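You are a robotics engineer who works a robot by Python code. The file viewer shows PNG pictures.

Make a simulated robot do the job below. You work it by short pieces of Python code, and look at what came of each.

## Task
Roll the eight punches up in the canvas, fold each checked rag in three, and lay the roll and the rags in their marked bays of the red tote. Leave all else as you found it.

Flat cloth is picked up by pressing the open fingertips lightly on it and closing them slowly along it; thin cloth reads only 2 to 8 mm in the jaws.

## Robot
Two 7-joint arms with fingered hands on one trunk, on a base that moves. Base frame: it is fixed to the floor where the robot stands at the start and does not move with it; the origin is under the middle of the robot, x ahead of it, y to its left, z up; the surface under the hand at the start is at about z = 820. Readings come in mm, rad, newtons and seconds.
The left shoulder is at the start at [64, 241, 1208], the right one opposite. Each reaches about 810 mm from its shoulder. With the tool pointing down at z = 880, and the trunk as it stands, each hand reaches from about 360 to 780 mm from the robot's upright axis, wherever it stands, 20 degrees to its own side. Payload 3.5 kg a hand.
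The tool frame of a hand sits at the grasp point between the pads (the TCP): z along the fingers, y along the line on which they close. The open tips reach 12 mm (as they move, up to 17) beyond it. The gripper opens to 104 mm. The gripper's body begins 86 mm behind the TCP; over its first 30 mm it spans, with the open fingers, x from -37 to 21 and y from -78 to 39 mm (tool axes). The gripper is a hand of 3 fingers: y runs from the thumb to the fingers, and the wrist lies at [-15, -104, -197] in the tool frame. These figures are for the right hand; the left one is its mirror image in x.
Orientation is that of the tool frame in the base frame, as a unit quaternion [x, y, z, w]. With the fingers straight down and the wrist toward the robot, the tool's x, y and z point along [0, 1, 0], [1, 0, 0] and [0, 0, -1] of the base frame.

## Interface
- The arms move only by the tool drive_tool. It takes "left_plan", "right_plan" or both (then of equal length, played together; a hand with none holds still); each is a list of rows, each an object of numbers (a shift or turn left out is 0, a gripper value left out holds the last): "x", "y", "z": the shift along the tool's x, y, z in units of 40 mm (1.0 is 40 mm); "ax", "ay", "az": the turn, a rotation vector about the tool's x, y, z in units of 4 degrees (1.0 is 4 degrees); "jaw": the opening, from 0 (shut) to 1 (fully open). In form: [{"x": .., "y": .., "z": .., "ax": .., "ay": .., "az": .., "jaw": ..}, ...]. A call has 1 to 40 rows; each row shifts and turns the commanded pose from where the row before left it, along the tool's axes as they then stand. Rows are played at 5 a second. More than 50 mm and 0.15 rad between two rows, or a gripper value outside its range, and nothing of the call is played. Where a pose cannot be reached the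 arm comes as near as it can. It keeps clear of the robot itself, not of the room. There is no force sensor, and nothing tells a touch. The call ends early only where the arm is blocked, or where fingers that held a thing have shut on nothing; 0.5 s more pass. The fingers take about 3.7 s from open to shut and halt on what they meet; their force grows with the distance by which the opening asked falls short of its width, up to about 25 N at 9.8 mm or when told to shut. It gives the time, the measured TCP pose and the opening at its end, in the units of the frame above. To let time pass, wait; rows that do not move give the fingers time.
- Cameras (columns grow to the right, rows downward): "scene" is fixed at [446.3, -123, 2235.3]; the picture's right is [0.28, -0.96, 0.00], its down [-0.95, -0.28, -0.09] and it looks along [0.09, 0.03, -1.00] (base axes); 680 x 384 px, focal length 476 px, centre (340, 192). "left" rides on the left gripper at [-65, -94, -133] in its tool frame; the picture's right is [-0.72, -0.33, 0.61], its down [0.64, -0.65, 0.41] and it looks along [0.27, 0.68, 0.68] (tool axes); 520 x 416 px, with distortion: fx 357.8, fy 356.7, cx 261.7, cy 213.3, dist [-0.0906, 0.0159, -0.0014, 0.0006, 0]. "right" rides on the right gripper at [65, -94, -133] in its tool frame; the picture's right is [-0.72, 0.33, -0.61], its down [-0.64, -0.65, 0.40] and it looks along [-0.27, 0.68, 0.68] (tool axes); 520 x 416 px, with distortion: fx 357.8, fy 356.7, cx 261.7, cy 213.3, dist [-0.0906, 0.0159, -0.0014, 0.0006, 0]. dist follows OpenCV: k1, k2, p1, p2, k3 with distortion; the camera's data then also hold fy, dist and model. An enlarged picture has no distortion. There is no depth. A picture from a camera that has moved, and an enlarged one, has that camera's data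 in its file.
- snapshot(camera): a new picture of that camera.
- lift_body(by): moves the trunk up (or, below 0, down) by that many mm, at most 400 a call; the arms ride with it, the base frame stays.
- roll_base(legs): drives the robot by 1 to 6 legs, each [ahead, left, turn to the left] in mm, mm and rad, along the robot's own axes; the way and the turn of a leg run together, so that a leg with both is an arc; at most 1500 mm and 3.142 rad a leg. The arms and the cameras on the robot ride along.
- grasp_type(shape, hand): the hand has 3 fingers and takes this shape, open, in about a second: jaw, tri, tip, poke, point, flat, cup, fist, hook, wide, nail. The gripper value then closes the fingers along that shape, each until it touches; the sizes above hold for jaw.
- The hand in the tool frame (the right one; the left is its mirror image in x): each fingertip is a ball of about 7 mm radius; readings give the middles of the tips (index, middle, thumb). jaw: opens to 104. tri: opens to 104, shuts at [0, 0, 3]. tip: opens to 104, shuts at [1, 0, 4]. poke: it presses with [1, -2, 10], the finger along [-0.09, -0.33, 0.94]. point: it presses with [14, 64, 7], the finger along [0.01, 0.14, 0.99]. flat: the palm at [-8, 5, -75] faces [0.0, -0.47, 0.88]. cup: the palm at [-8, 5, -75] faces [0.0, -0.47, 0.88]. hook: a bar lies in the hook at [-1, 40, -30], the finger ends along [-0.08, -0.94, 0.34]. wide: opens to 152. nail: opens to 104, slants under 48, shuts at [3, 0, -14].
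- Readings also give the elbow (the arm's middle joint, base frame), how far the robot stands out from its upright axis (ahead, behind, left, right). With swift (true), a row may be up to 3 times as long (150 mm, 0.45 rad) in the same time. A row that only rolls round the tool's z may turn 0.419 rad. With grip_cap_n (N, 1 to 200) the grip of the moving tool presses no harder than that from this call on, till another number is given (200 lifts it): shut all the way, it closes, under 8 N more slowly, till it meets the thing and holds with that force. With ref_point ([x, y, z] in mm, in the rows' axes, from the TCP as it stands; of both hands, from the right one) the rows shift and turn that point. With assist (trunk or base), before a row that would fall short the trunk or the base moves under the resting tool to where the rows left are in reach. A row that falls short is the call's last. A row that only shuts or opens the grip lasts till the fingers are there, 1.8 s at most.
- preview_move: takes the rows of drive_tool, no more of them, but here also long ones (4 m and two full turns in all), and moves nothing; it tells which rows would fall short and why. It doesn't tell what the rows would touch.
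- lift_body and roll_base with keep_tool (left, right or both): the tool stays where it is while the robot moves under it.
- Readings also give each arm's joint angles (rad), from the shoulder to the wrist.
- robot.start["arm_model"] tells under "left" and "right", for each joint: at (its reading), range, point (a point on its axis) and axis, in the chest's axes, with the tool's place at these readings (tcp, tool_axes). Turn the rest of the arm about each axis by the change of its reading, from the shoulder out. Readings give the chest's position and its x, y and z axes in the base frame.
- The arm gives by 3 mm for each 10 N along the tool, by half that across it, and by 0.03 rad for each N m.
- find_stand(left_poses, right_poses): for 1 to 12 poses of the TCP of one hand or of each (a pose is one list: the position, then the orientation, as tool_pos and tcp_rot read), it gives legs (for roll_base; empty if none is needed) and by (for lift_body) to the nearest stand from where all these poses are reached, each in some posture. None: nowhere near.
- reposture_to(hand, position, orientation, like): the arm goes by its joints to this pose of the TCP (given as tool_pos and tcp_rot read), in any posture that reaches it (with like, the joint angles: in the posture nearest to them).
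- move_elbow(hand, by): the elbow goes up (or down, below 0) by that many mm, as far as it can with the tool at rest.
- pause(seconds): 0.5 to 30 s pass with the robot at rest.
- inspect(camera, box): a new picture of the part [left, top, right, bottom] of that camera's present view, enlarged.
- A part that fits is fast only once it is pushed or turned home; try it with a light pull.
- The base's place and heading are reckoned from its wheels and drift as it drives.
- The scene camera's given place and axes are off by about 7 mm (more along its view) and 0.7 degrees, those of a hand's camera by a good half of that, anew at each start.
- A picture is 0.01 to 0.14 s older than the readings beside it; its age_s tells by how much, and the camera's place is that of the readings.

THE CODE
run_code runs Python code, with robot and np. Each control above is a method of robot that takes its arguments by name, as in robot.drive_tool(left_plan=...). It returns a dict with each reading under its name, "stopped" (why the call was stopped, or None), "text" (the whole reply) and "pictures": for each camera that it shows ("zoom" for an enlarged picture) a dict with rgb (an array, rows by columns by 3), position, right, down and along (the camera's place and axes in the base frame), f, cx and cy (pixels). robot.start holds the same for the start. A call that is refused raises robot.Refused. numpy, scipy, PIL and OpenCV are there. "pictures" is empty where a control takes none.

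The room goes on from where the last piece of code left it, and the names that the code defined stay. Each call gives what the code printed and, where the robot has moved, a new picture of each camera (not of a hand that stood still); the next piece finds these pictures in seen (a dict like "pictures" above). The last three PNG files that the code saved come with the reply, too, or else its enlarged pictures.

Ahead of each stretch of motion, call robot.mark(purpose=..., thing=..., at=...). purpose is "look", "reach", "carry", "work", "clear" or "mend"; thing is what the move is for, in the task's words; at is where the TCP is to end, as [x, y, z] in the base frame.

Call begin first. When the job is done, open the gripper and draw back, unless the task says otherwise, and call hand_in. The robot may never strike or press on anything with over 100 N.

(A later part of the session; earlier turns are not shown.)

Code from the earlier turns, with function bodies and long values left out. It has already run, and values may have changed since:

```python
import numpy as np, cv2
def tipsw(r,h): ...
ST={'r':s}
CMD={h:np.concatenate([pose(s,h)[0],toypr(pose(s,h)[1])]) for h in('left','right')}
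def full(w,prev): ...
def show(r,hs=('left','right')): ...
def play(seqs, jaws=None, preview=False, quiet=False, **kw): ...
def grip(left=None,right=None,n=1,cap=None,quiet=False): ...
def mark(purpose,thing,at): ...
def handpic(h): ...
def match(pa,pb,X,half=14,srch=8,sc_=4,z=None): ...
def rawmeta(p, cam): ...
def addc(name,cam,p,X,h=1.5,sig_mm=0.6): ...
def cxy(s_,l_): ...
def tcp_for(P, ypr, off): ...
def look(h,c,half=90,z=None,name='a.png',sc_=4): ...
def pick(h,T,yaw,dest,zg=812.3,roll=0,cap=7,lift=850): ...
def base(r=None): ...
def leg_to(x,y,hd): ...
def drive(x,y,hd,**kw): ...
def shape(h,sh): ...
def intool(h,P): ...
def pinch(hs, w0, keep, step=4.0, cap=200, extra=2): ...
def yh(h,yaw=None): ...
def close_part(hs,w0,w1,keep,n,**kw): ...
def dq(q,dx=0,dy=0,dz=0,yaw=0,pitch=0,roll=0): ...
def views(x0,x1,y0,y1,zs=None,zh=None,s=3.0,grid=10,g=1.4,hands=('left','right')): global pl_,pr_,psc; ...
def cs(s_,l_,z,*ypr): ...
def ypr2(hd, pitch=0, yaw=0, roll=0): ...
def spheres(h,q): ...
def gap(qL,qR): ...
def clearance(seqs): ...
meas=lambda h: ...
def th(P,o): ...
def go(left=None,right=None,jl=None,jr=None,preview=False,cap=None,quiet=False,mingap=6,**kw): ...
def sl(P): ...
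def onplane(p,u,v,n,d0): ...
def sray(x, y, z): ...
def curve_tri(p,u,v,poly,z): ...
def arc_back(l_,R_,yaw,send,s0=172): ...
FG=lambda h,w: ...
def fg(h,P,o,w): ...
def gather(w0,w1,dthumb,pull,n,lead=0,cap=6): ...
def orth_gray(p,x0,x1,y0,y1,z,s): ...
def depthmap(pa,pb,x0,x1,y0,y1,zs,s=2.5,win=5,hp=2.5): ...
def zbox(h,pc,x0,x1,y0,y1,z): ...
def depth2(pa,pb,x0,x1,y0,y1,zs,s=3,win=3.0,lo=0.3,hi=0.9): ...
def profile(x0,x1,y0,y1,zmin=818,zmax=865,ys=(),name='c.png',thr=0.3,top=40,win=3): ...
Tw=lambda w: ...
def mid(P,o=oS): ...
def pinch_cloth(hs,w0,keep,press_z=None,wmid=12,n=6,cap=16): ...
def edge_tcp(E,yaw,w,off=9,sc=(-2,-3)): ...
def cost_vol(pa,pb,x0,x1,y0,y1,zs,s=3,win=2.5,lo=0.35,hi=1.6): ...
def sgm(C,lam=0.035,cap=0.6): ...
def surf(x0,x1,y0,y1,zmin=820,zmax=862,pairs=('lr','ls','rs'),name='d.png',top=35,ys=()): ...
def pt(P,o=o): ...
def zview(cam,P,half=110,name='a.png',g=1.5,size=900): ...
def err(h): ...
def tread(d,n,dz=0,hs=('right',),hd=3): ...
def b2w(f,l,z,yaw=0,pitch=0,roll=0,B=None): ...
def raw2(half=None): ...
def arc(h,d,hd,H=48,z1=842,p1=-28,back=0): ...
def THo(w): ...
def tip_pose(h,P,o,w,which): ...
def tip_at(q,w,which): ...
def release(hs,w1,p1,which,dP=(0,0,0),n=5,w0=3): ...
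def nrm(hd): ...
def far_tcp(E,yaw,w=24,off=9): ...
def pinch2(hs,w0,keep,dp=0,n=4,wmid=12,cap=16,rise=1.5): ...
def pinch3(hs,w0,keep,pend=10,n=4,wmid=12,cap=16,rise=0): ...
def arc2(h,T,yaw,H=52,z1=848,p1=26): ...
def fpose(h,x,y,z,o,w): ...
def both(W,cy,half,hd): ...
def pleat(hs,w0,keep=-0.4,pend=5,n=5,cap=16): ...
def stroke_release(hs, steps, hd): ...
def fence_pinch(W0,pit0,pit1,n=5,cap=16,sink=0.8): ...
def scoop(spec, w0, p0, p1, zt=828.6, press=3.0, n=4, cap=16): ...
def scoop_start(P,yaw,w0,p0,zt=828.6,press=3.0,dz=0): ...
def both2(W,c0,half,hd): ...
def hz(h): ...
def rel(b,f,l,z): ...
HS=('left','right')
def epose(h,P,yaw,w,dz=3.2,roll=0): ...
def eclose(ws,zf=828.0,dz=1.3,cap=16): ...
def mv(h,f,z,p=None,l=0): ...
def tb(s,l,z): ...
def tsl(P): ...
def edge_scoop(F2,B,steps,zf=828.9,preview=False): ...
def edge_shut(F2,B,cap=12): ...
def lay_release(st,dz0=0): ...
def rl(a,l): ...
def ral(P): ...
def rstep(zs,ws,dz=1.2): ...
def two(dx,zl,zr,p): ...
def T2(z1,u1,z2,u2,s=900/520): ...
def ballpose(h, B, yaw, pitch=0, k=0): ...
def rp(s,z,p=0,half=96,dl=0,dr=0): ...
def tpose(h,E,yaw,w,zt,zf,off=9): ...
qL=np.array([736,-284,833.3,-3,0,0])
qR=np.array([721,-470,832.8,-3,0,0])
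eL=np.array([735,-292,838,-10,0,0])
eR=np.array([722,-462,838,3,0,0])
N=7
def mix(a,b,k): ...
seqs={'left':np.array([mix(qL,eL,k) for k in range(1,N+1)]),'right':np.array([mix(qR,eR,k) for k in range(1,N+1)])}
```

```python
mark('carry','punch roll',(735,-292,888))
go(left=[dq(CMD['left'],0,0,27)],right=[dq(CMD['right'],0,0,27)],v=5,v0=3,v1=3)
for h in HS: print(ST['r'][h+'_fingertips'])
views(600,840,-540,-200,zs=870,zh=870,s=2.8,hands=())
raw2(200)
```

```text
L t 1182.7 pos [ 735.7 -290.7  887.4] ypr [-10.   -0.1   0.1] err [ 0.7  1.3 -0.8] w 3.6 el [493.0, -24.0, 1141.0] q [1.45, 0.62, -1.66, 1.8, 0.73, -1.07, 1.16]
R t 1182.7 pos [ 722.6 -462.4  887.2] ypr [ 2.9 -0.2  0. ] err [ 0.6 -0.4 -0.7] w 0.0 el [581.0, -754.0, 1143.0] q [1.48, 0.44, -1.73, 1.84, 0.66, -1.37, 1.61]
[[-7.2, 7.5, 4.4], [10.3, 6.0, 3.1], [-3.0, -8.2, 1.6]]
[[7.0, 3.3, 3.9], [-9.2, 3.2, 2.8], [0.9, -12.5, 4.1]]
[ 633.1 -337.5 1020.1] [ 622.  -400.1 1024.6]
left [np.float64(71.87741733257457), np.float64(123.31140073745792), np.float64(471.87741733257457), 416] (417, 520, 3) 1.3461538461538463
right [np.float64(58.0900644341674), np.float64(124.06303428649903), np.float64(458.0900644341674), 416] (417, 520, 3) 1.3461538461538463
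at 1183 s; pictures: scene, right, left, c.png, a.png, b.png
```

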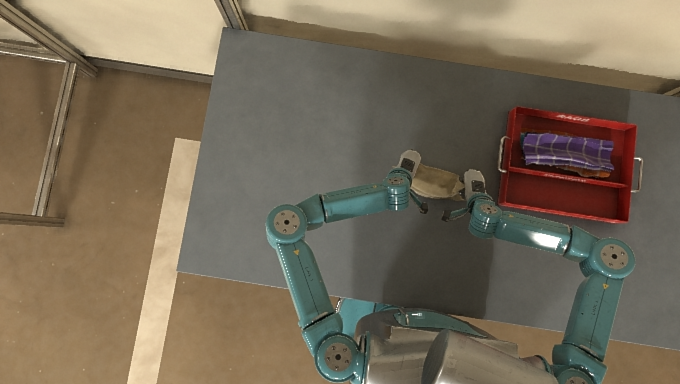

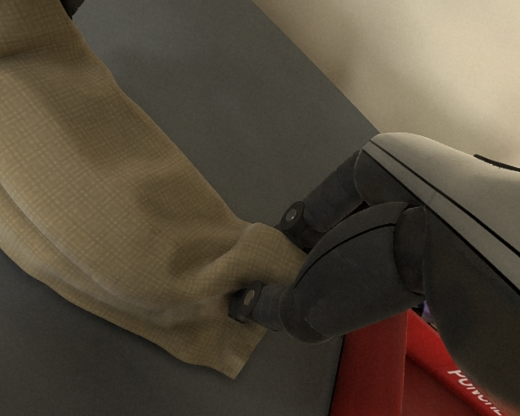

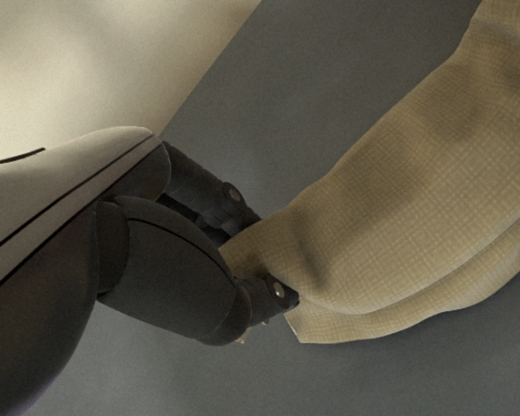

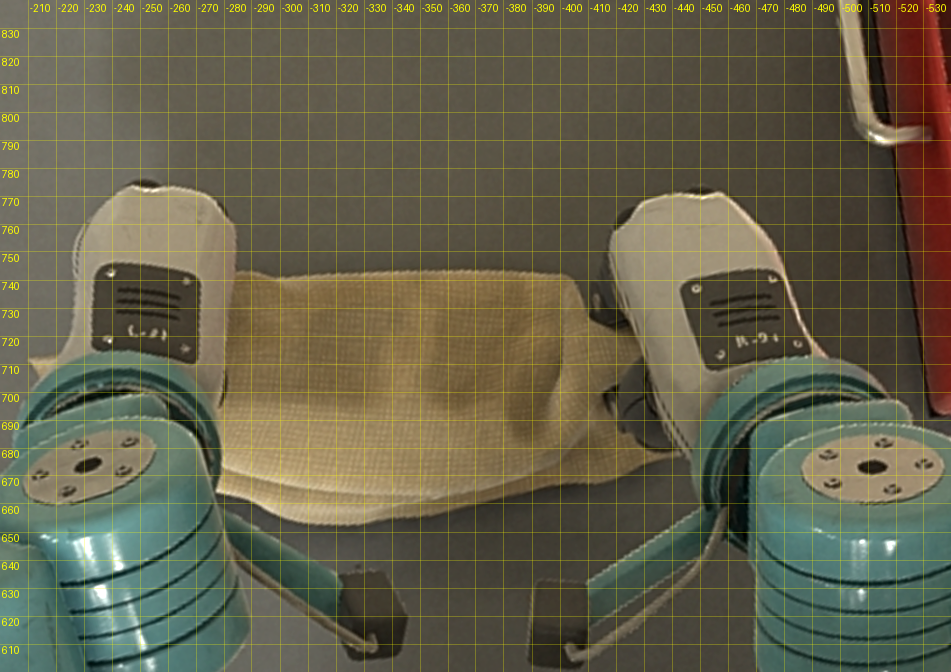

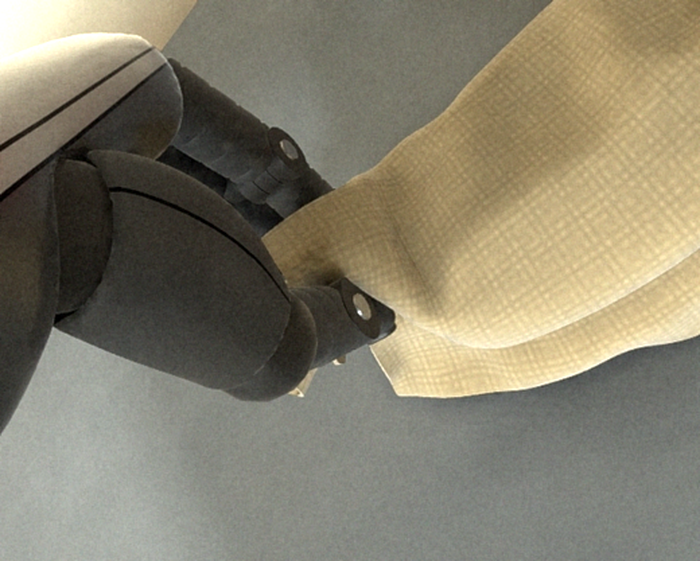

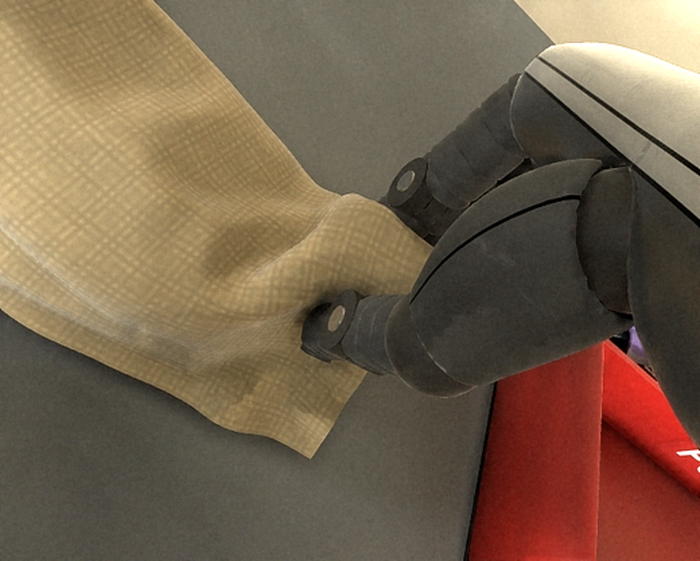

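```python
views(620,800,-520,-240,zs=850,zh=850,s=3.4)
```

```text
[ 633.1 -337.5 1020.1] [ 622.  -400.1 1024.6]
at 1183 s; pictures: c.png, a.png, b.png
```

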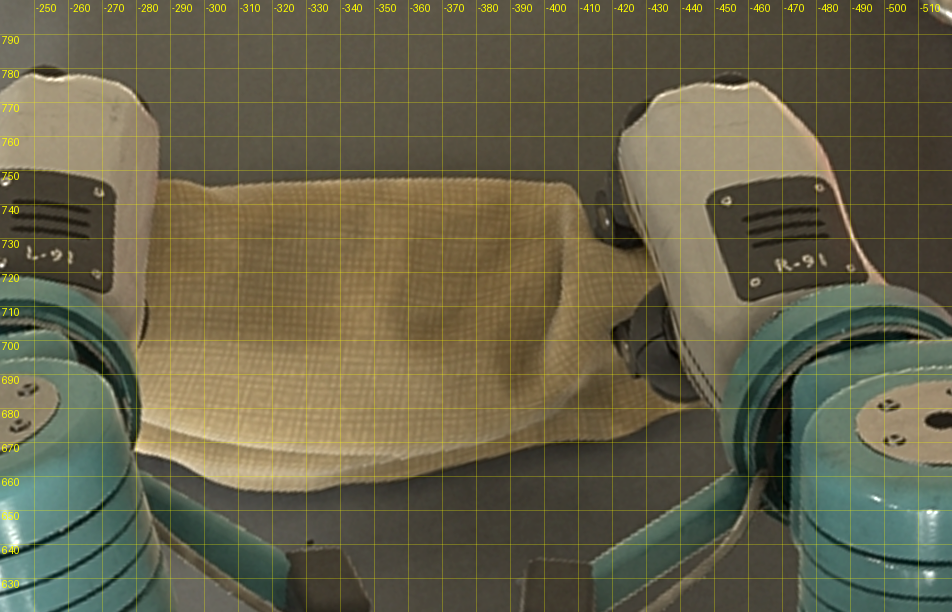

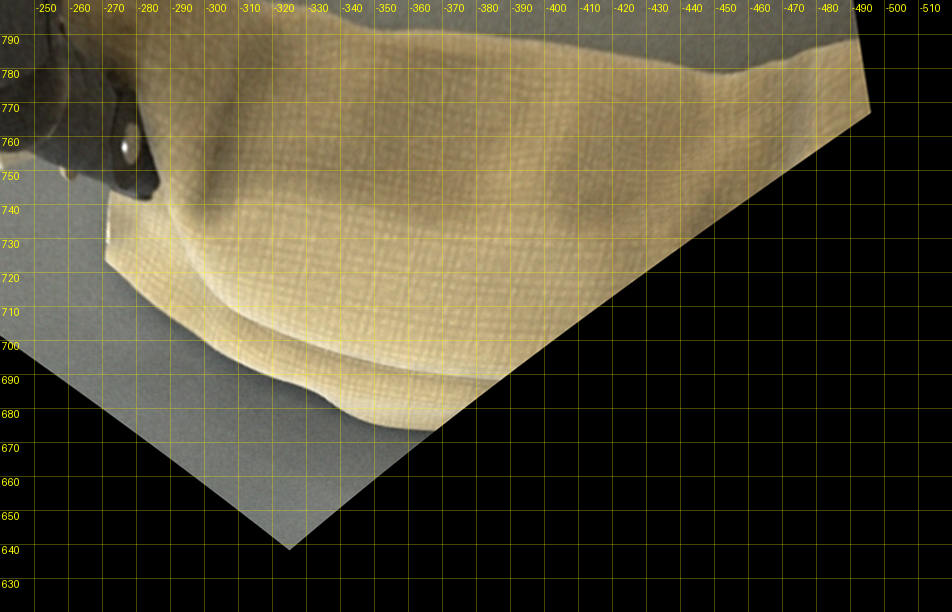

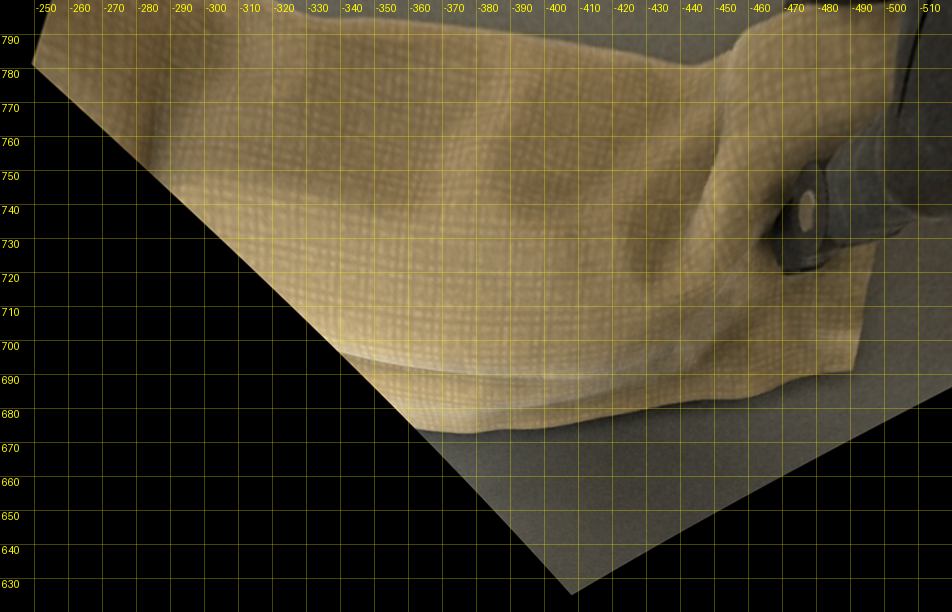

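```python
hd=-4.0
mark('work','roll punches in canvas',(675,-288,856))
def both(f,z,p=None): return mv('left',f,z,p),mv('right',f,z,p)
W=[both(-4,872),both(-16,862),both(-60,857)]
go(left=[w[0] for w in W],right=[w[1] for w in W],v=6,v0=3,v1=3,blend=6)
for h in HS: print(ST['r'][h+'_fingertips'])
views(560,760,-520,-240,zs=840,zh=840,s=3.4,hands=())
raw2(200)
```

```text
L t 1185.7 pos [ 675.9 -286.7  856.3] ypr [-10.   -0.2  -0. ] err [ 0.8  1.1 -0.7] w 3.6 el [469.0, -4.0, 1121.0] q [1.35, 0.71, -1.7, 2.0, 0.54, -1.12, 1.3]
R t 1185.7 pos [ 662.6 -458.1  856.6] ypr [ 2.9 -0.2  0. ] err [ 0.5 -0.3 -0.4] w 0.0 el [575.0, -750.0, 1118.0] q [1.4, 0.42, -1.79, 1.99, 0.53, -1.48, 1.77]
[[-7.2, 7.5, 4.4], [10.0, 7.0, 3.0], [-3.0, -8.2, 1.6]]
[[7.0, 3.3, 3.9], [-9.2, 3.2, 2.8], [0.9, -12.5, 4.1]]
[ 573.4 -333.2  989.1] [ 562.  -395.7  993.9]
left [np.float64(72.34767238629632), np.float64(123.07954396412975), np.float64(472.3476723862963), 416] (417, 520, 3) 1.3461538461538463
right [np.float64(58.24040499291215), np.float64(124.0814583689995), np.float64(458.24040499291215), 416] (417, 520, 3) 1.3461538461538463
at 1186 s; pictures: scene, right, left, c.png, a.png, b.png
```

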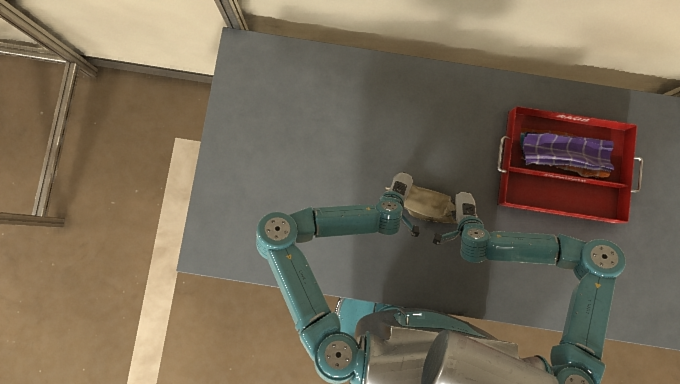

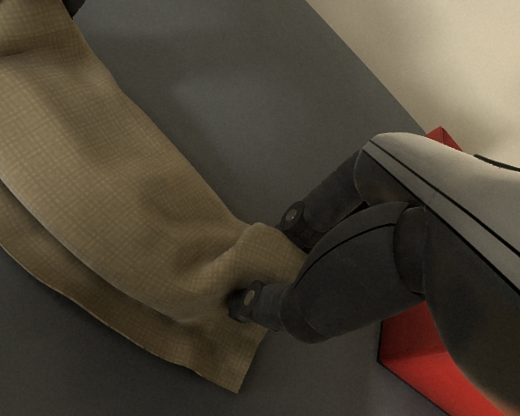

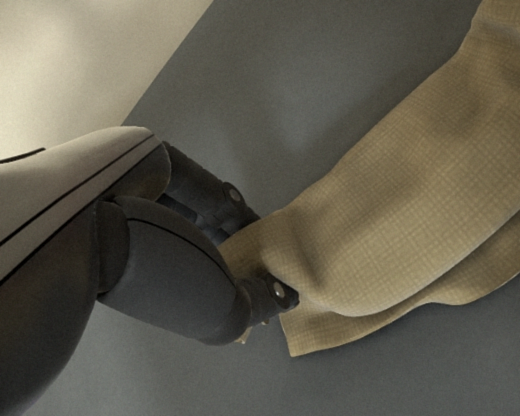

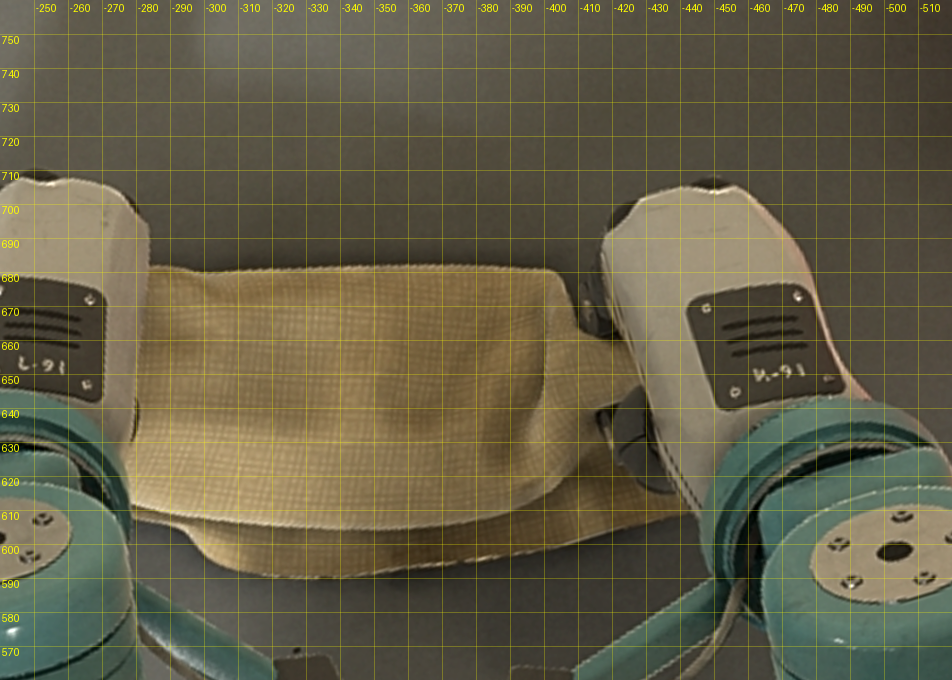

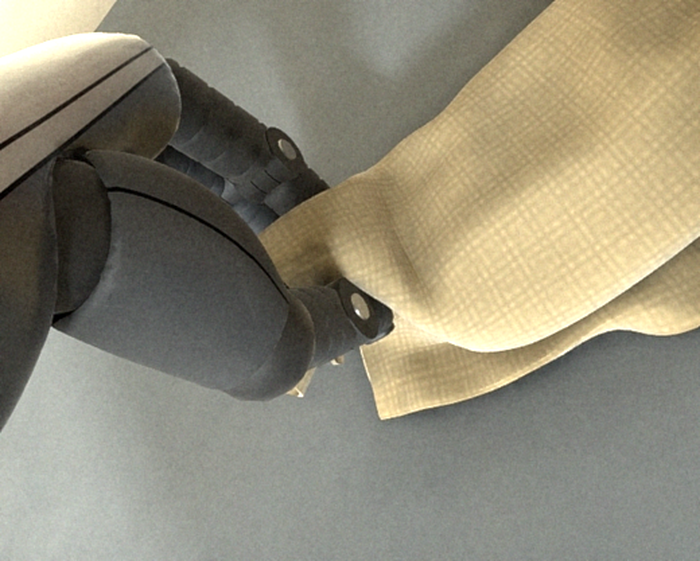

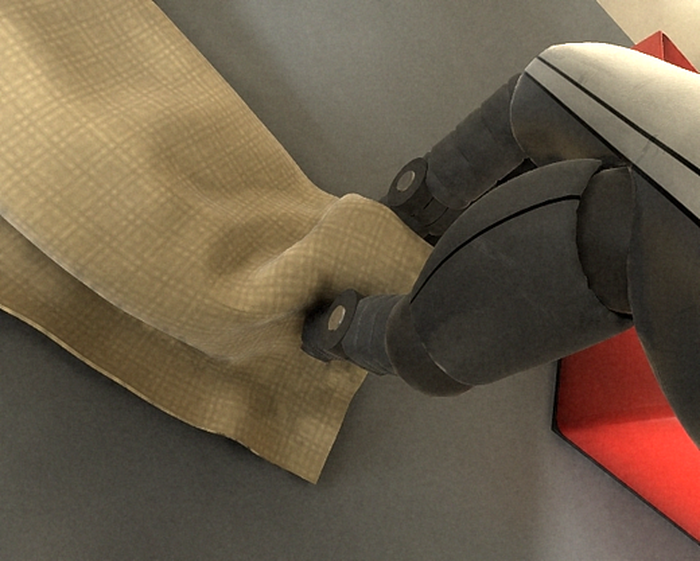

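```python
mark('mend','punch roll',(686,-284,834))
W=[both(4,846),both(10,835)]
go(left=[w[0] for w in W],right=[w[1] for w in W],v=5,v0=3,v1=3,blend=6,quiet=True)
aL,aR=CMD['left'].copy(),CMD['right'].copy()
bL=dq(aL,0,6,-1.2,6); bR=dq(aR,0,-6,-1.8,-5)
N=8
seqs={'left':np.array([aL+(bL-aL)*min(1,k/6) for k in range(1,N+1)]),'right':np.array([aR+(bR-aR)*min(1,k/6) for k in range(1,N+1)])}
play(seqs,{h:{k:8+(88-8)*(k+1)/N for k in range(N)} for h in HS},quiet=True)
for h in HS: print(np.round(tipsw(ST['r'],h),1).tolist())
mark('reach','punch roll',(660,-280,885))
go(left=[dq(CMD['left'],0,0,30),dq(CMD['left'],-22,2,52)],right=[dq(CMD['right'],0,0,30),dq(CMD['right'],-22,0,52)],jl={4:44},jr={4:44},v=12)
views(560,760,-530,-220,zs=835,zh=835,s=3.0)
```

```text
[[735.8, -290.9, 828.9], [736.8, -273.8, 828.9], [634.2, -277.5, 829.8]]
[[724.9, -461.3, 829.1], [723.5, -477.5, 828.7], [620.0, -463.4, 830.5]]
L t 1192.2 pos [ 663.4 -278.6  884.8] ypr [-4.2 -0.1 -0.1] err [ 0.3  1.9 -1. ] w 50.0 el [466.0, 4.0, 1128.0] q [1.37, 0.74, -1.65, 2.11, 0.57, -1.27, 1.38]
R t 1192.2 pos [ 650.8 -465.5  885.2] ypr [-1.9 -0.2  0.2] err [ 0.7 -1.   0. ] w 50.0 el [576.0, -753.0, 1125.0] q [1.42, 0.43, -1.74, 2.08, 0.59, -1.62, 1.83]
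[ 565.9 -335.3 1017.8] [ 555.9 -395.4 1022.9]
at 1192 s; pictures: scene, right, left, c.png, a.png, b.png
```

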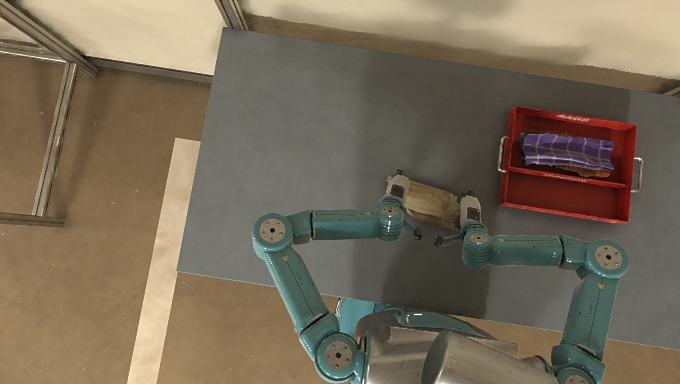

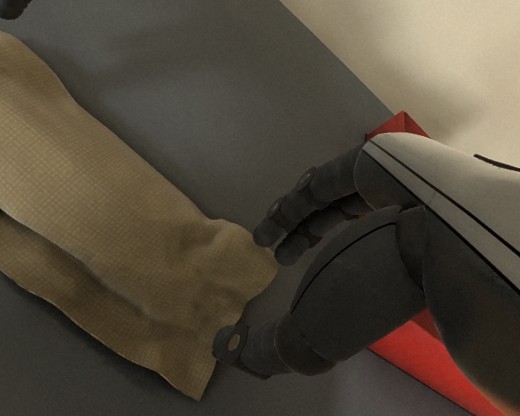

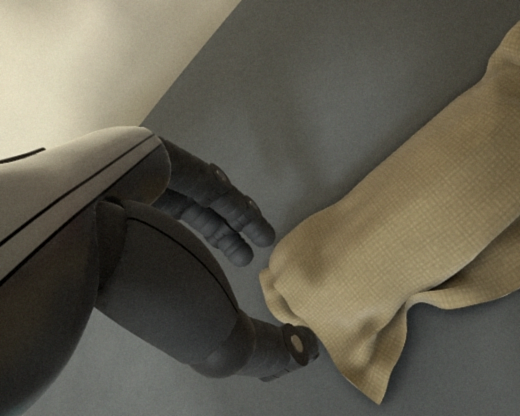

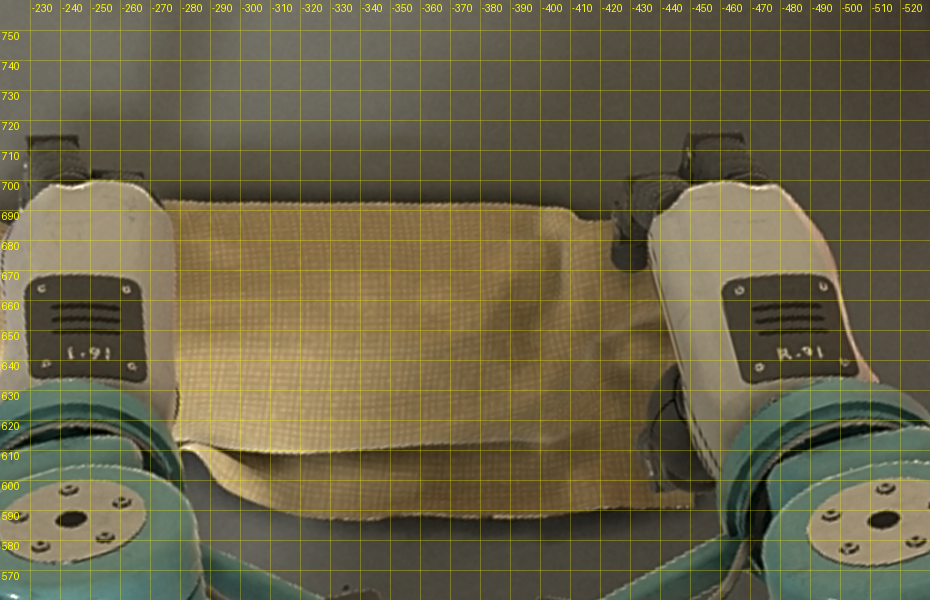

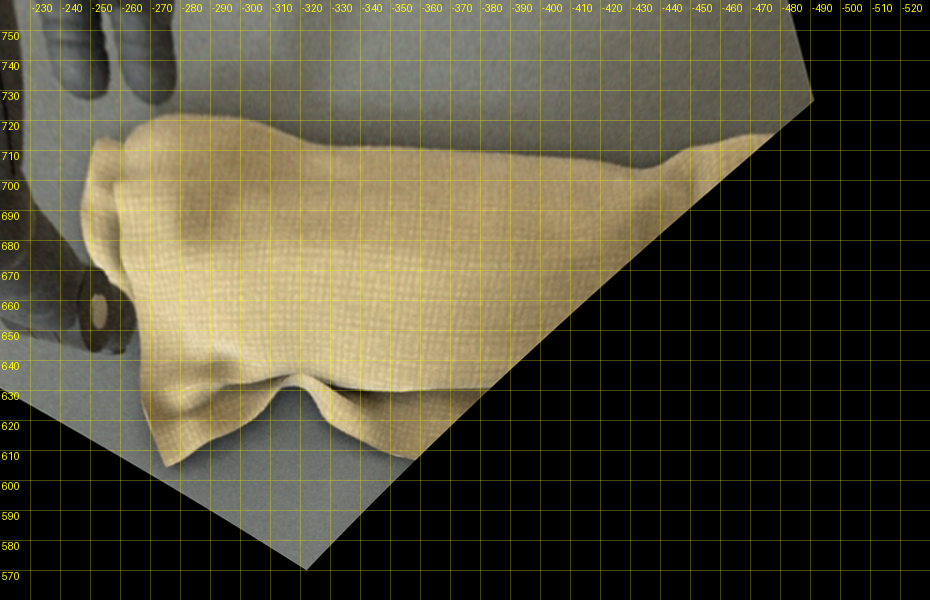

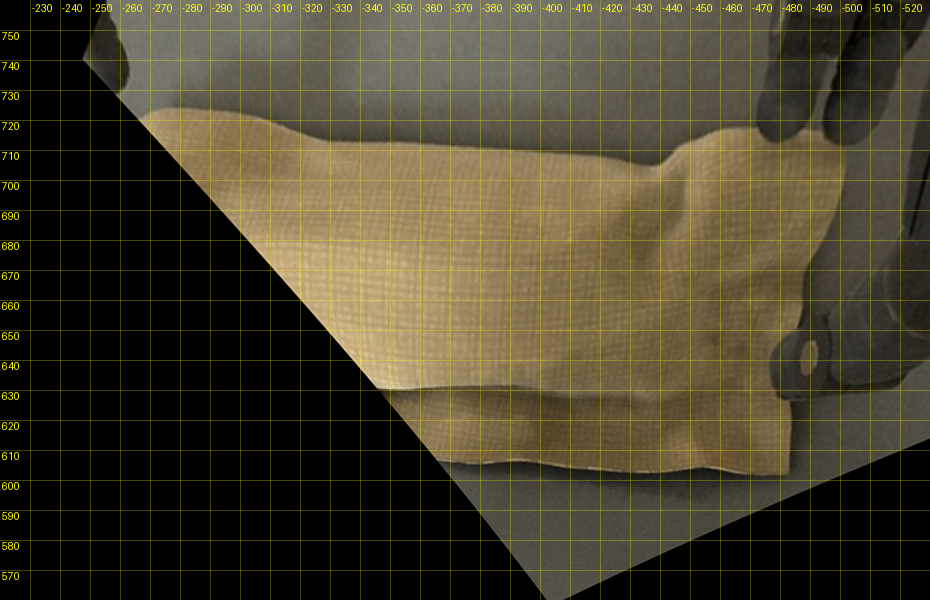

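```python
zl=zview('left',(665,-275,840),half=80,name='a.png',g=1.5)
zr=zview('right',(660,-470,840),half=80,name='b.png',g=1.9)
zs=zview('scene',(650,-335,840),half=48,name='c.png',g=1.3)
```

```text
left [np.float64(232.33992125114702), np.float64(241.77719552997587), np.float64(392.339921251147), np.float64(369.77719552997587)] (417, 520, 3) 1.7307692307692308
right [np.float64(144.23257585897755), np.float64(232.18942950944614), np.float64(304.23257585897755), np.float64(360.18942950944614)] (417, 520, 3) 1.7307692307692308
scene [np.float64(377.72267765822505), np.float64(161.0830947205639), np.float64(473.72267765822505), np.float64(237.88309472056392)] (384, 680, 3) 1.3235294117647058
at 1192 s; pictures: a.png, b.png, c.png
```

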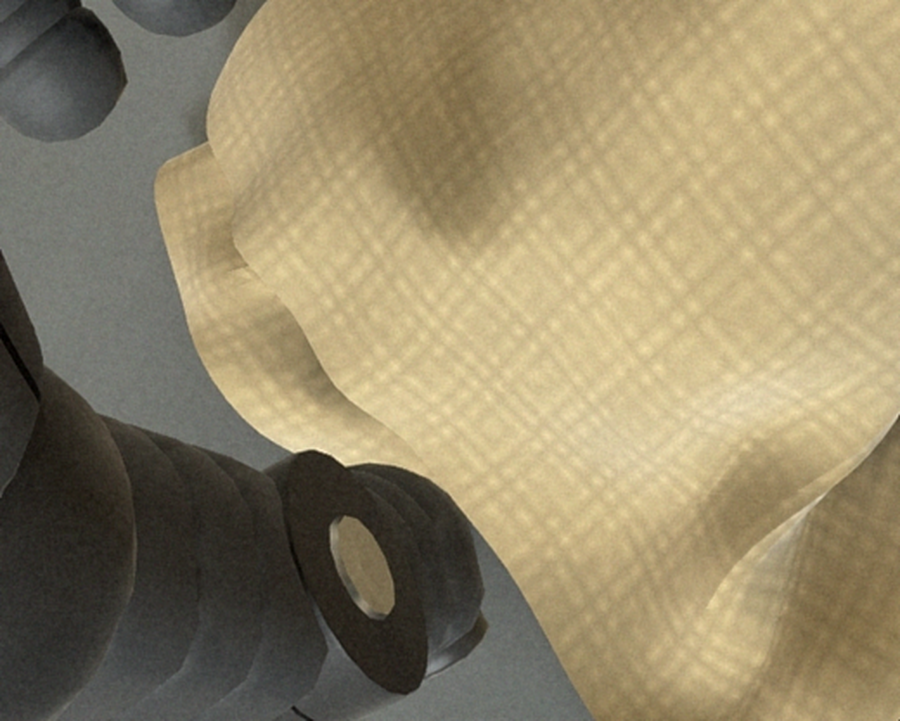

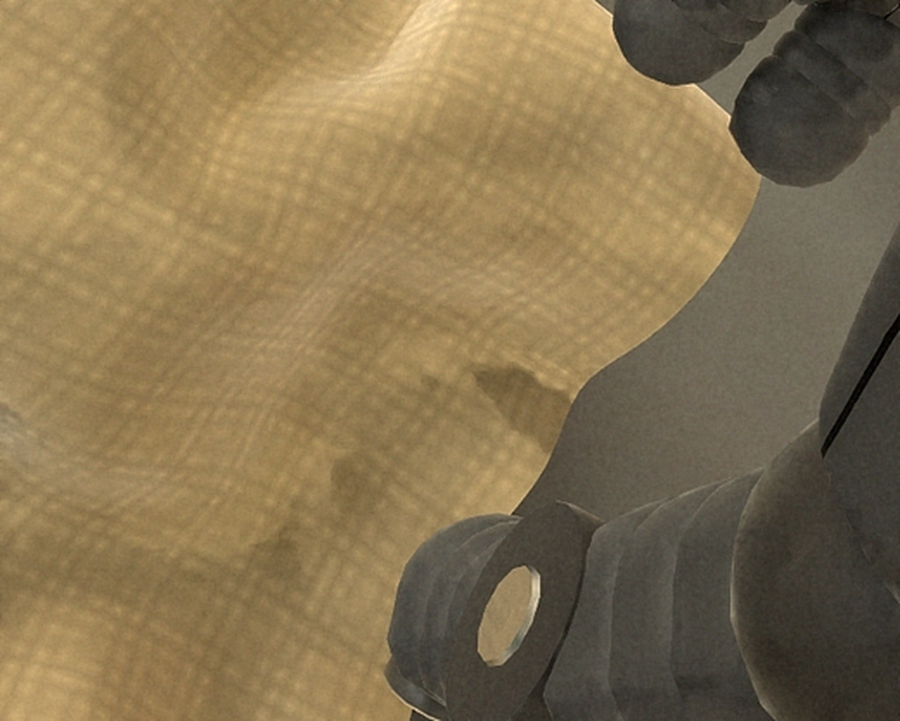

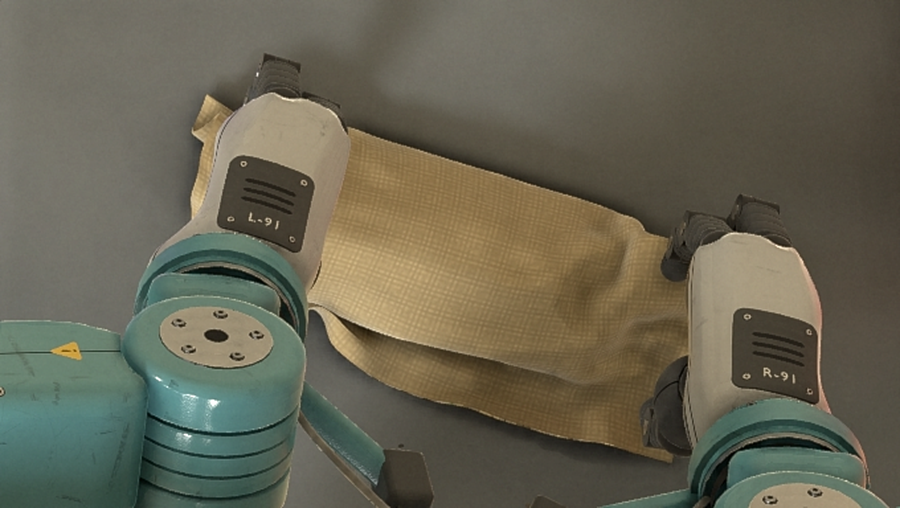

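```python
qL=epose('left',(676,-287,831.5),-7,32,dz=2.0); qR=epose('right',(668,-464,831.0),-1,32,dz=2.0)
print(np.round(qL,1),np.round(qR,1),gap(qL,qR))
go(left=[dq(qL,0,0,36),qL],right=[dq(qR,0,0,36),qR],jl=32,jr=32,v=9,v1=2.5,blend=6,quiet=True)
for h in HS: print(np.round(tipsw(ST['r'],h),1).tolist(),np.round(err(h),1))
raw2(130)
```

```text
[ 653.  -284.2  833.4   -7.     4.     0. ] [ 644.8 -463.6  832.9   -1.     4.     0. ] (np.float64(18.7), (np.int64(0), np.int64(0)))
[[676.2, -292.5, 832.6], [678.1, -275.7, 833.3], [631.3, -280.7, 830.4]] [0.9 0.7 1.2]
[[668.2, -458.5, 832.6], [667.9, -475.6, 831.8], [622.3, -462.5, 830.2]] [ 0.7 -0.2  1.7]
left [np.float64(141.86885723117877), np.float64(179.44794215772083), np.float64(401.86885723117877), np.float64(387.44794215772083)] (417, 520, 3) 1.3461538461538463
right [np.float64(128.36283362584004), np.float64(180.038924345133), np.float64(388.36283362584004), np.float64(388.038924345133)] (417, 520, 3) 1.3461538461538463
at 1194 s; pictures: scene, right, left, a.png, b.png
```

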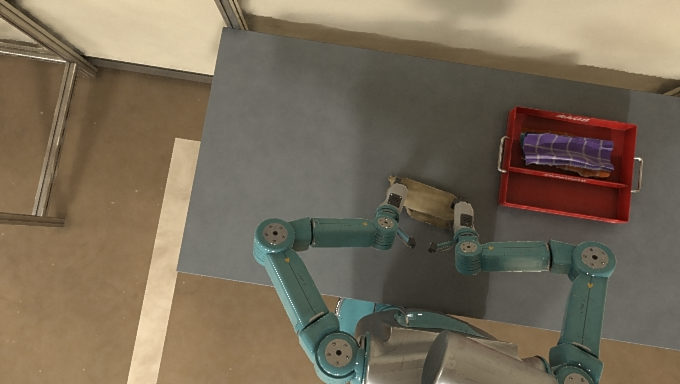

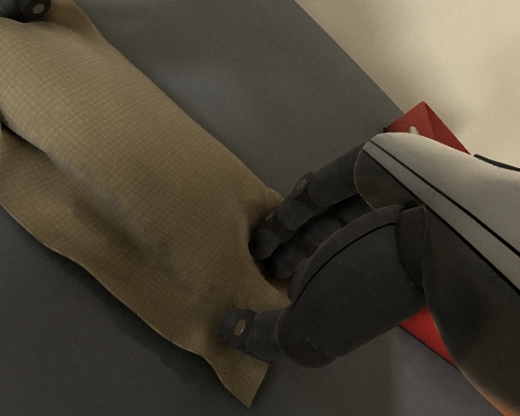

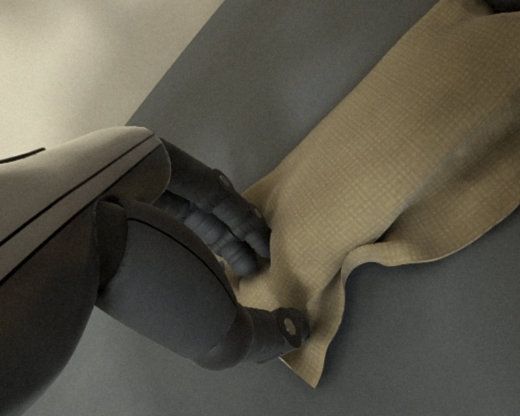

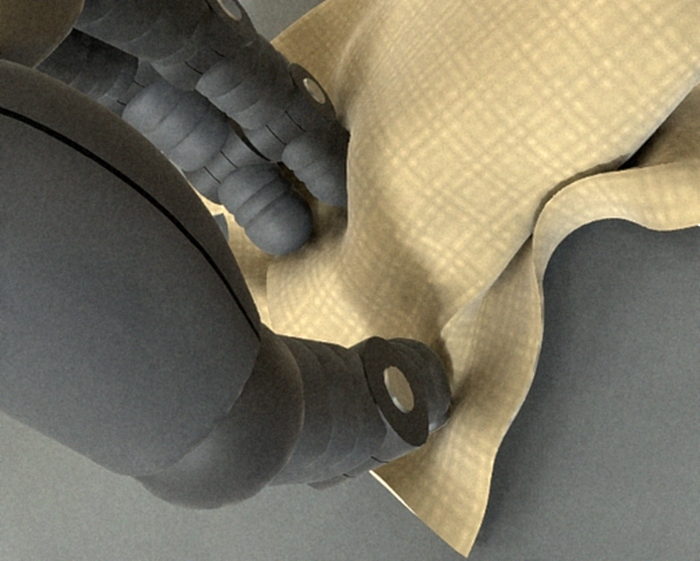

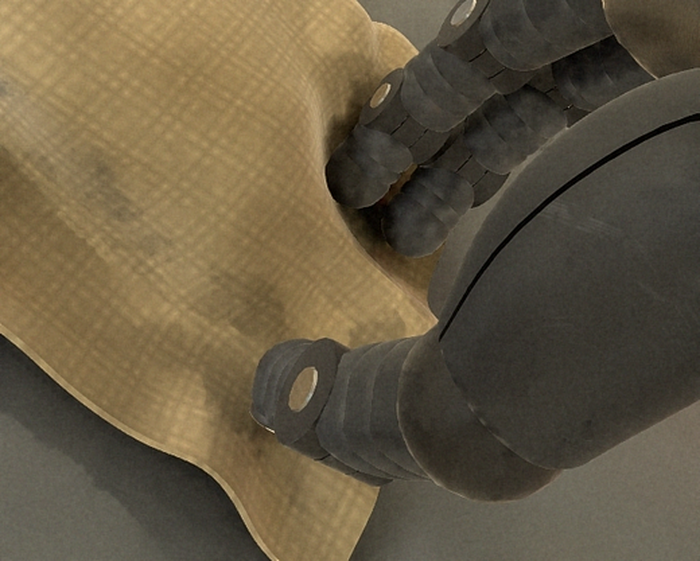

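```python
pinch_cloth(HS,32,{h:0.7 for h in HS},n=5,cap=25)
mark('work','roll punches in canvas',(690,-288,868))
W=[both(3,848),both(14,864)]
go(left=[w[0] for w in W],right=[w[1] for w in W],v=6,v0=3,v1=3,blend=6)
for h in HS: print(ST['r'][h+'_fingertips'])
views(580,780,-520,-220,zs=840,zh=840,s=3.2,hands=())
raw2(170)
```

```text
[[-6.0, 10.6, 2.5], [11.1, 10.1, 1.9], [-1.2, -4.1, 0.2]]
[[6.2, 10.2, 2.9], [-10.7, 8.8, 2.3], [1.2, -3.7, 0.5]]
L t 1196.9 pos [ 660.4 -283.4  834.5] ypr [-7.1  4.1  0. ] err [ 0.5  1.6 -0.4] w 4.8 el [456.0, 1.0, 1100.0] q [1.26, 0.73, -1.73, 2.06, 0.32, -1.16, 1.45]
R t 1196.9 pos [ 652.1 -464.9  835. ] ypr [-1.1  4.  -0. ] err [ 0.3 -1.2  0.6] w 1.6 el [569.0, -745.0, 1098.0] q [1.33, 0.4, -1.85, 2.01, 0.39, -1.56, 1.89]
[[-12.7, 8.9, 3.0], [11.5, 5.8, 1.2], [-2.3, -2.5, -0.3]]
[[12.3, 5.5, 3.1], [-11.1, 5.4, 1.8], [2.1, -1.8, 0.5]]
L t 1198.5 pos [ 674.1 -284.3  862.6] ypr [-7.2  4.1  0. ] err [ 0.2  1.7 -1.4] w 2.2 el [462.0, 1.0, 1115.0] q [1.31, 0.73, -1.69, 2.06, 0.42, -1.18, 1.4]
R t 1198.5 pos [ 666.4 -465.3  863.7] ypr [-1.1  4.  -0. ] err [ 0.6 -0.6 -0.3] w 0.0 el [574.0, -749.0, 1117.0] q [1.39, 0.42, -1.81, 2.02, 0.46, -1.57, 1.85]
[[-5.8, 10.8, 5.2], [10.4, 3.0, 1.2], [-4.8, -1.6, 0.9]]
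[[6.8, 9.1, 4.0], [-11.5, 4.4, 2.8], [2.6, -1.8, 1.1]]
[ 564.5 -334.6  988. ] [ 560.6 -396.   993.3]
left [np.float64(102.16753621890865), np.float64(147.5200027008682), np.float64(442.16753621890865), 416] (417, 520, 3) 1.3461538461538463
right [np.float64(88.03718545437079), np.float64(147.35532106536067), np.float64(428.0371854543708), 416] (417, 520, 3) 1.3461538461538463
at 1199 s; pictures: scene, right, left, c.png, a.png, b.png
```

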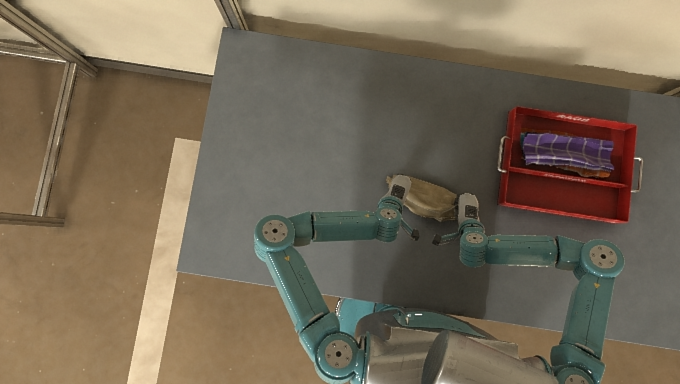

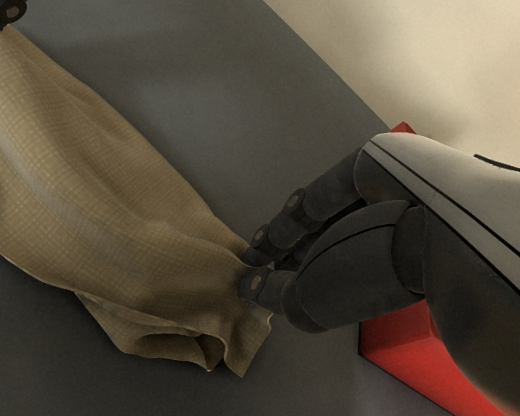

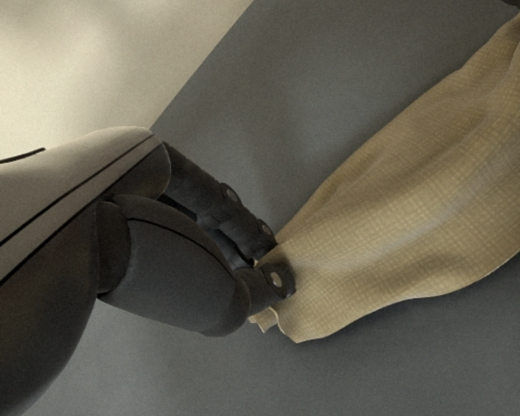

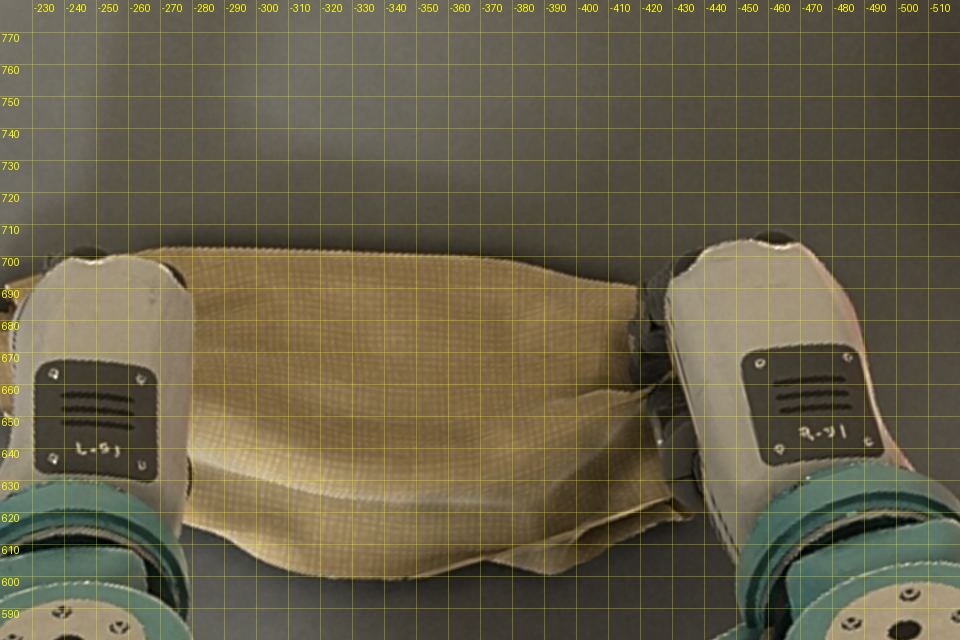

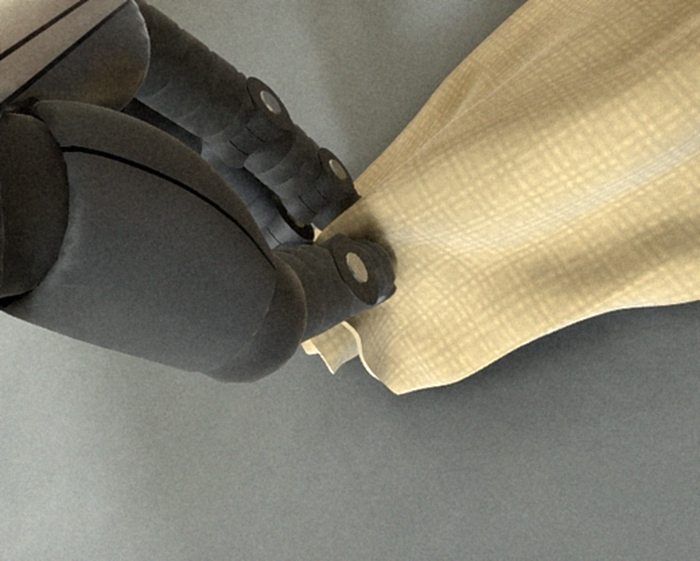

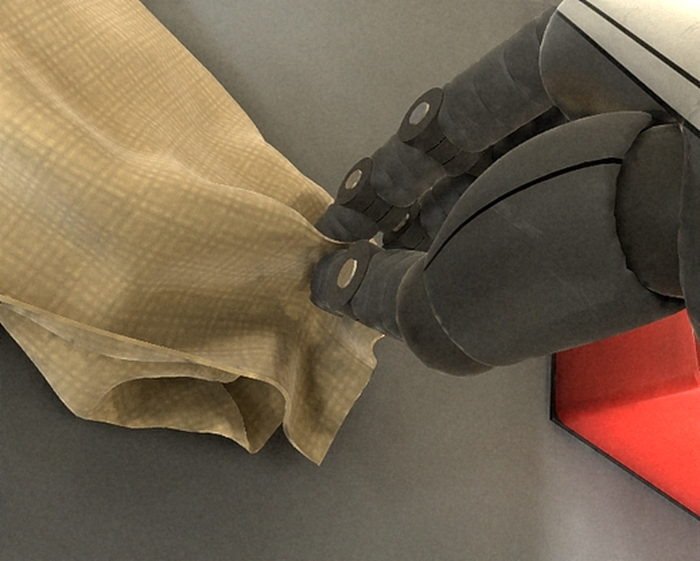

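```python
views(580,760,-520,-240,zs=832,zh=832,s=3.4,hands=('left','right'))
zr=zview('right',(630,-440,835),half=70,name='c.png',g=2.0)
```

```text
[ 564.4 -334.6  987.9] [ 560.5 -395.9  993.2]
right [np.float64(88.28218065489477), np.float64(277.27881527117756), np.float64(228.28218065489477), np.float64(389.27881527117756)] (417, 520, 3) 1.7307692307692308
at 1203 s; pictures: a.png, b.png, c.png
```

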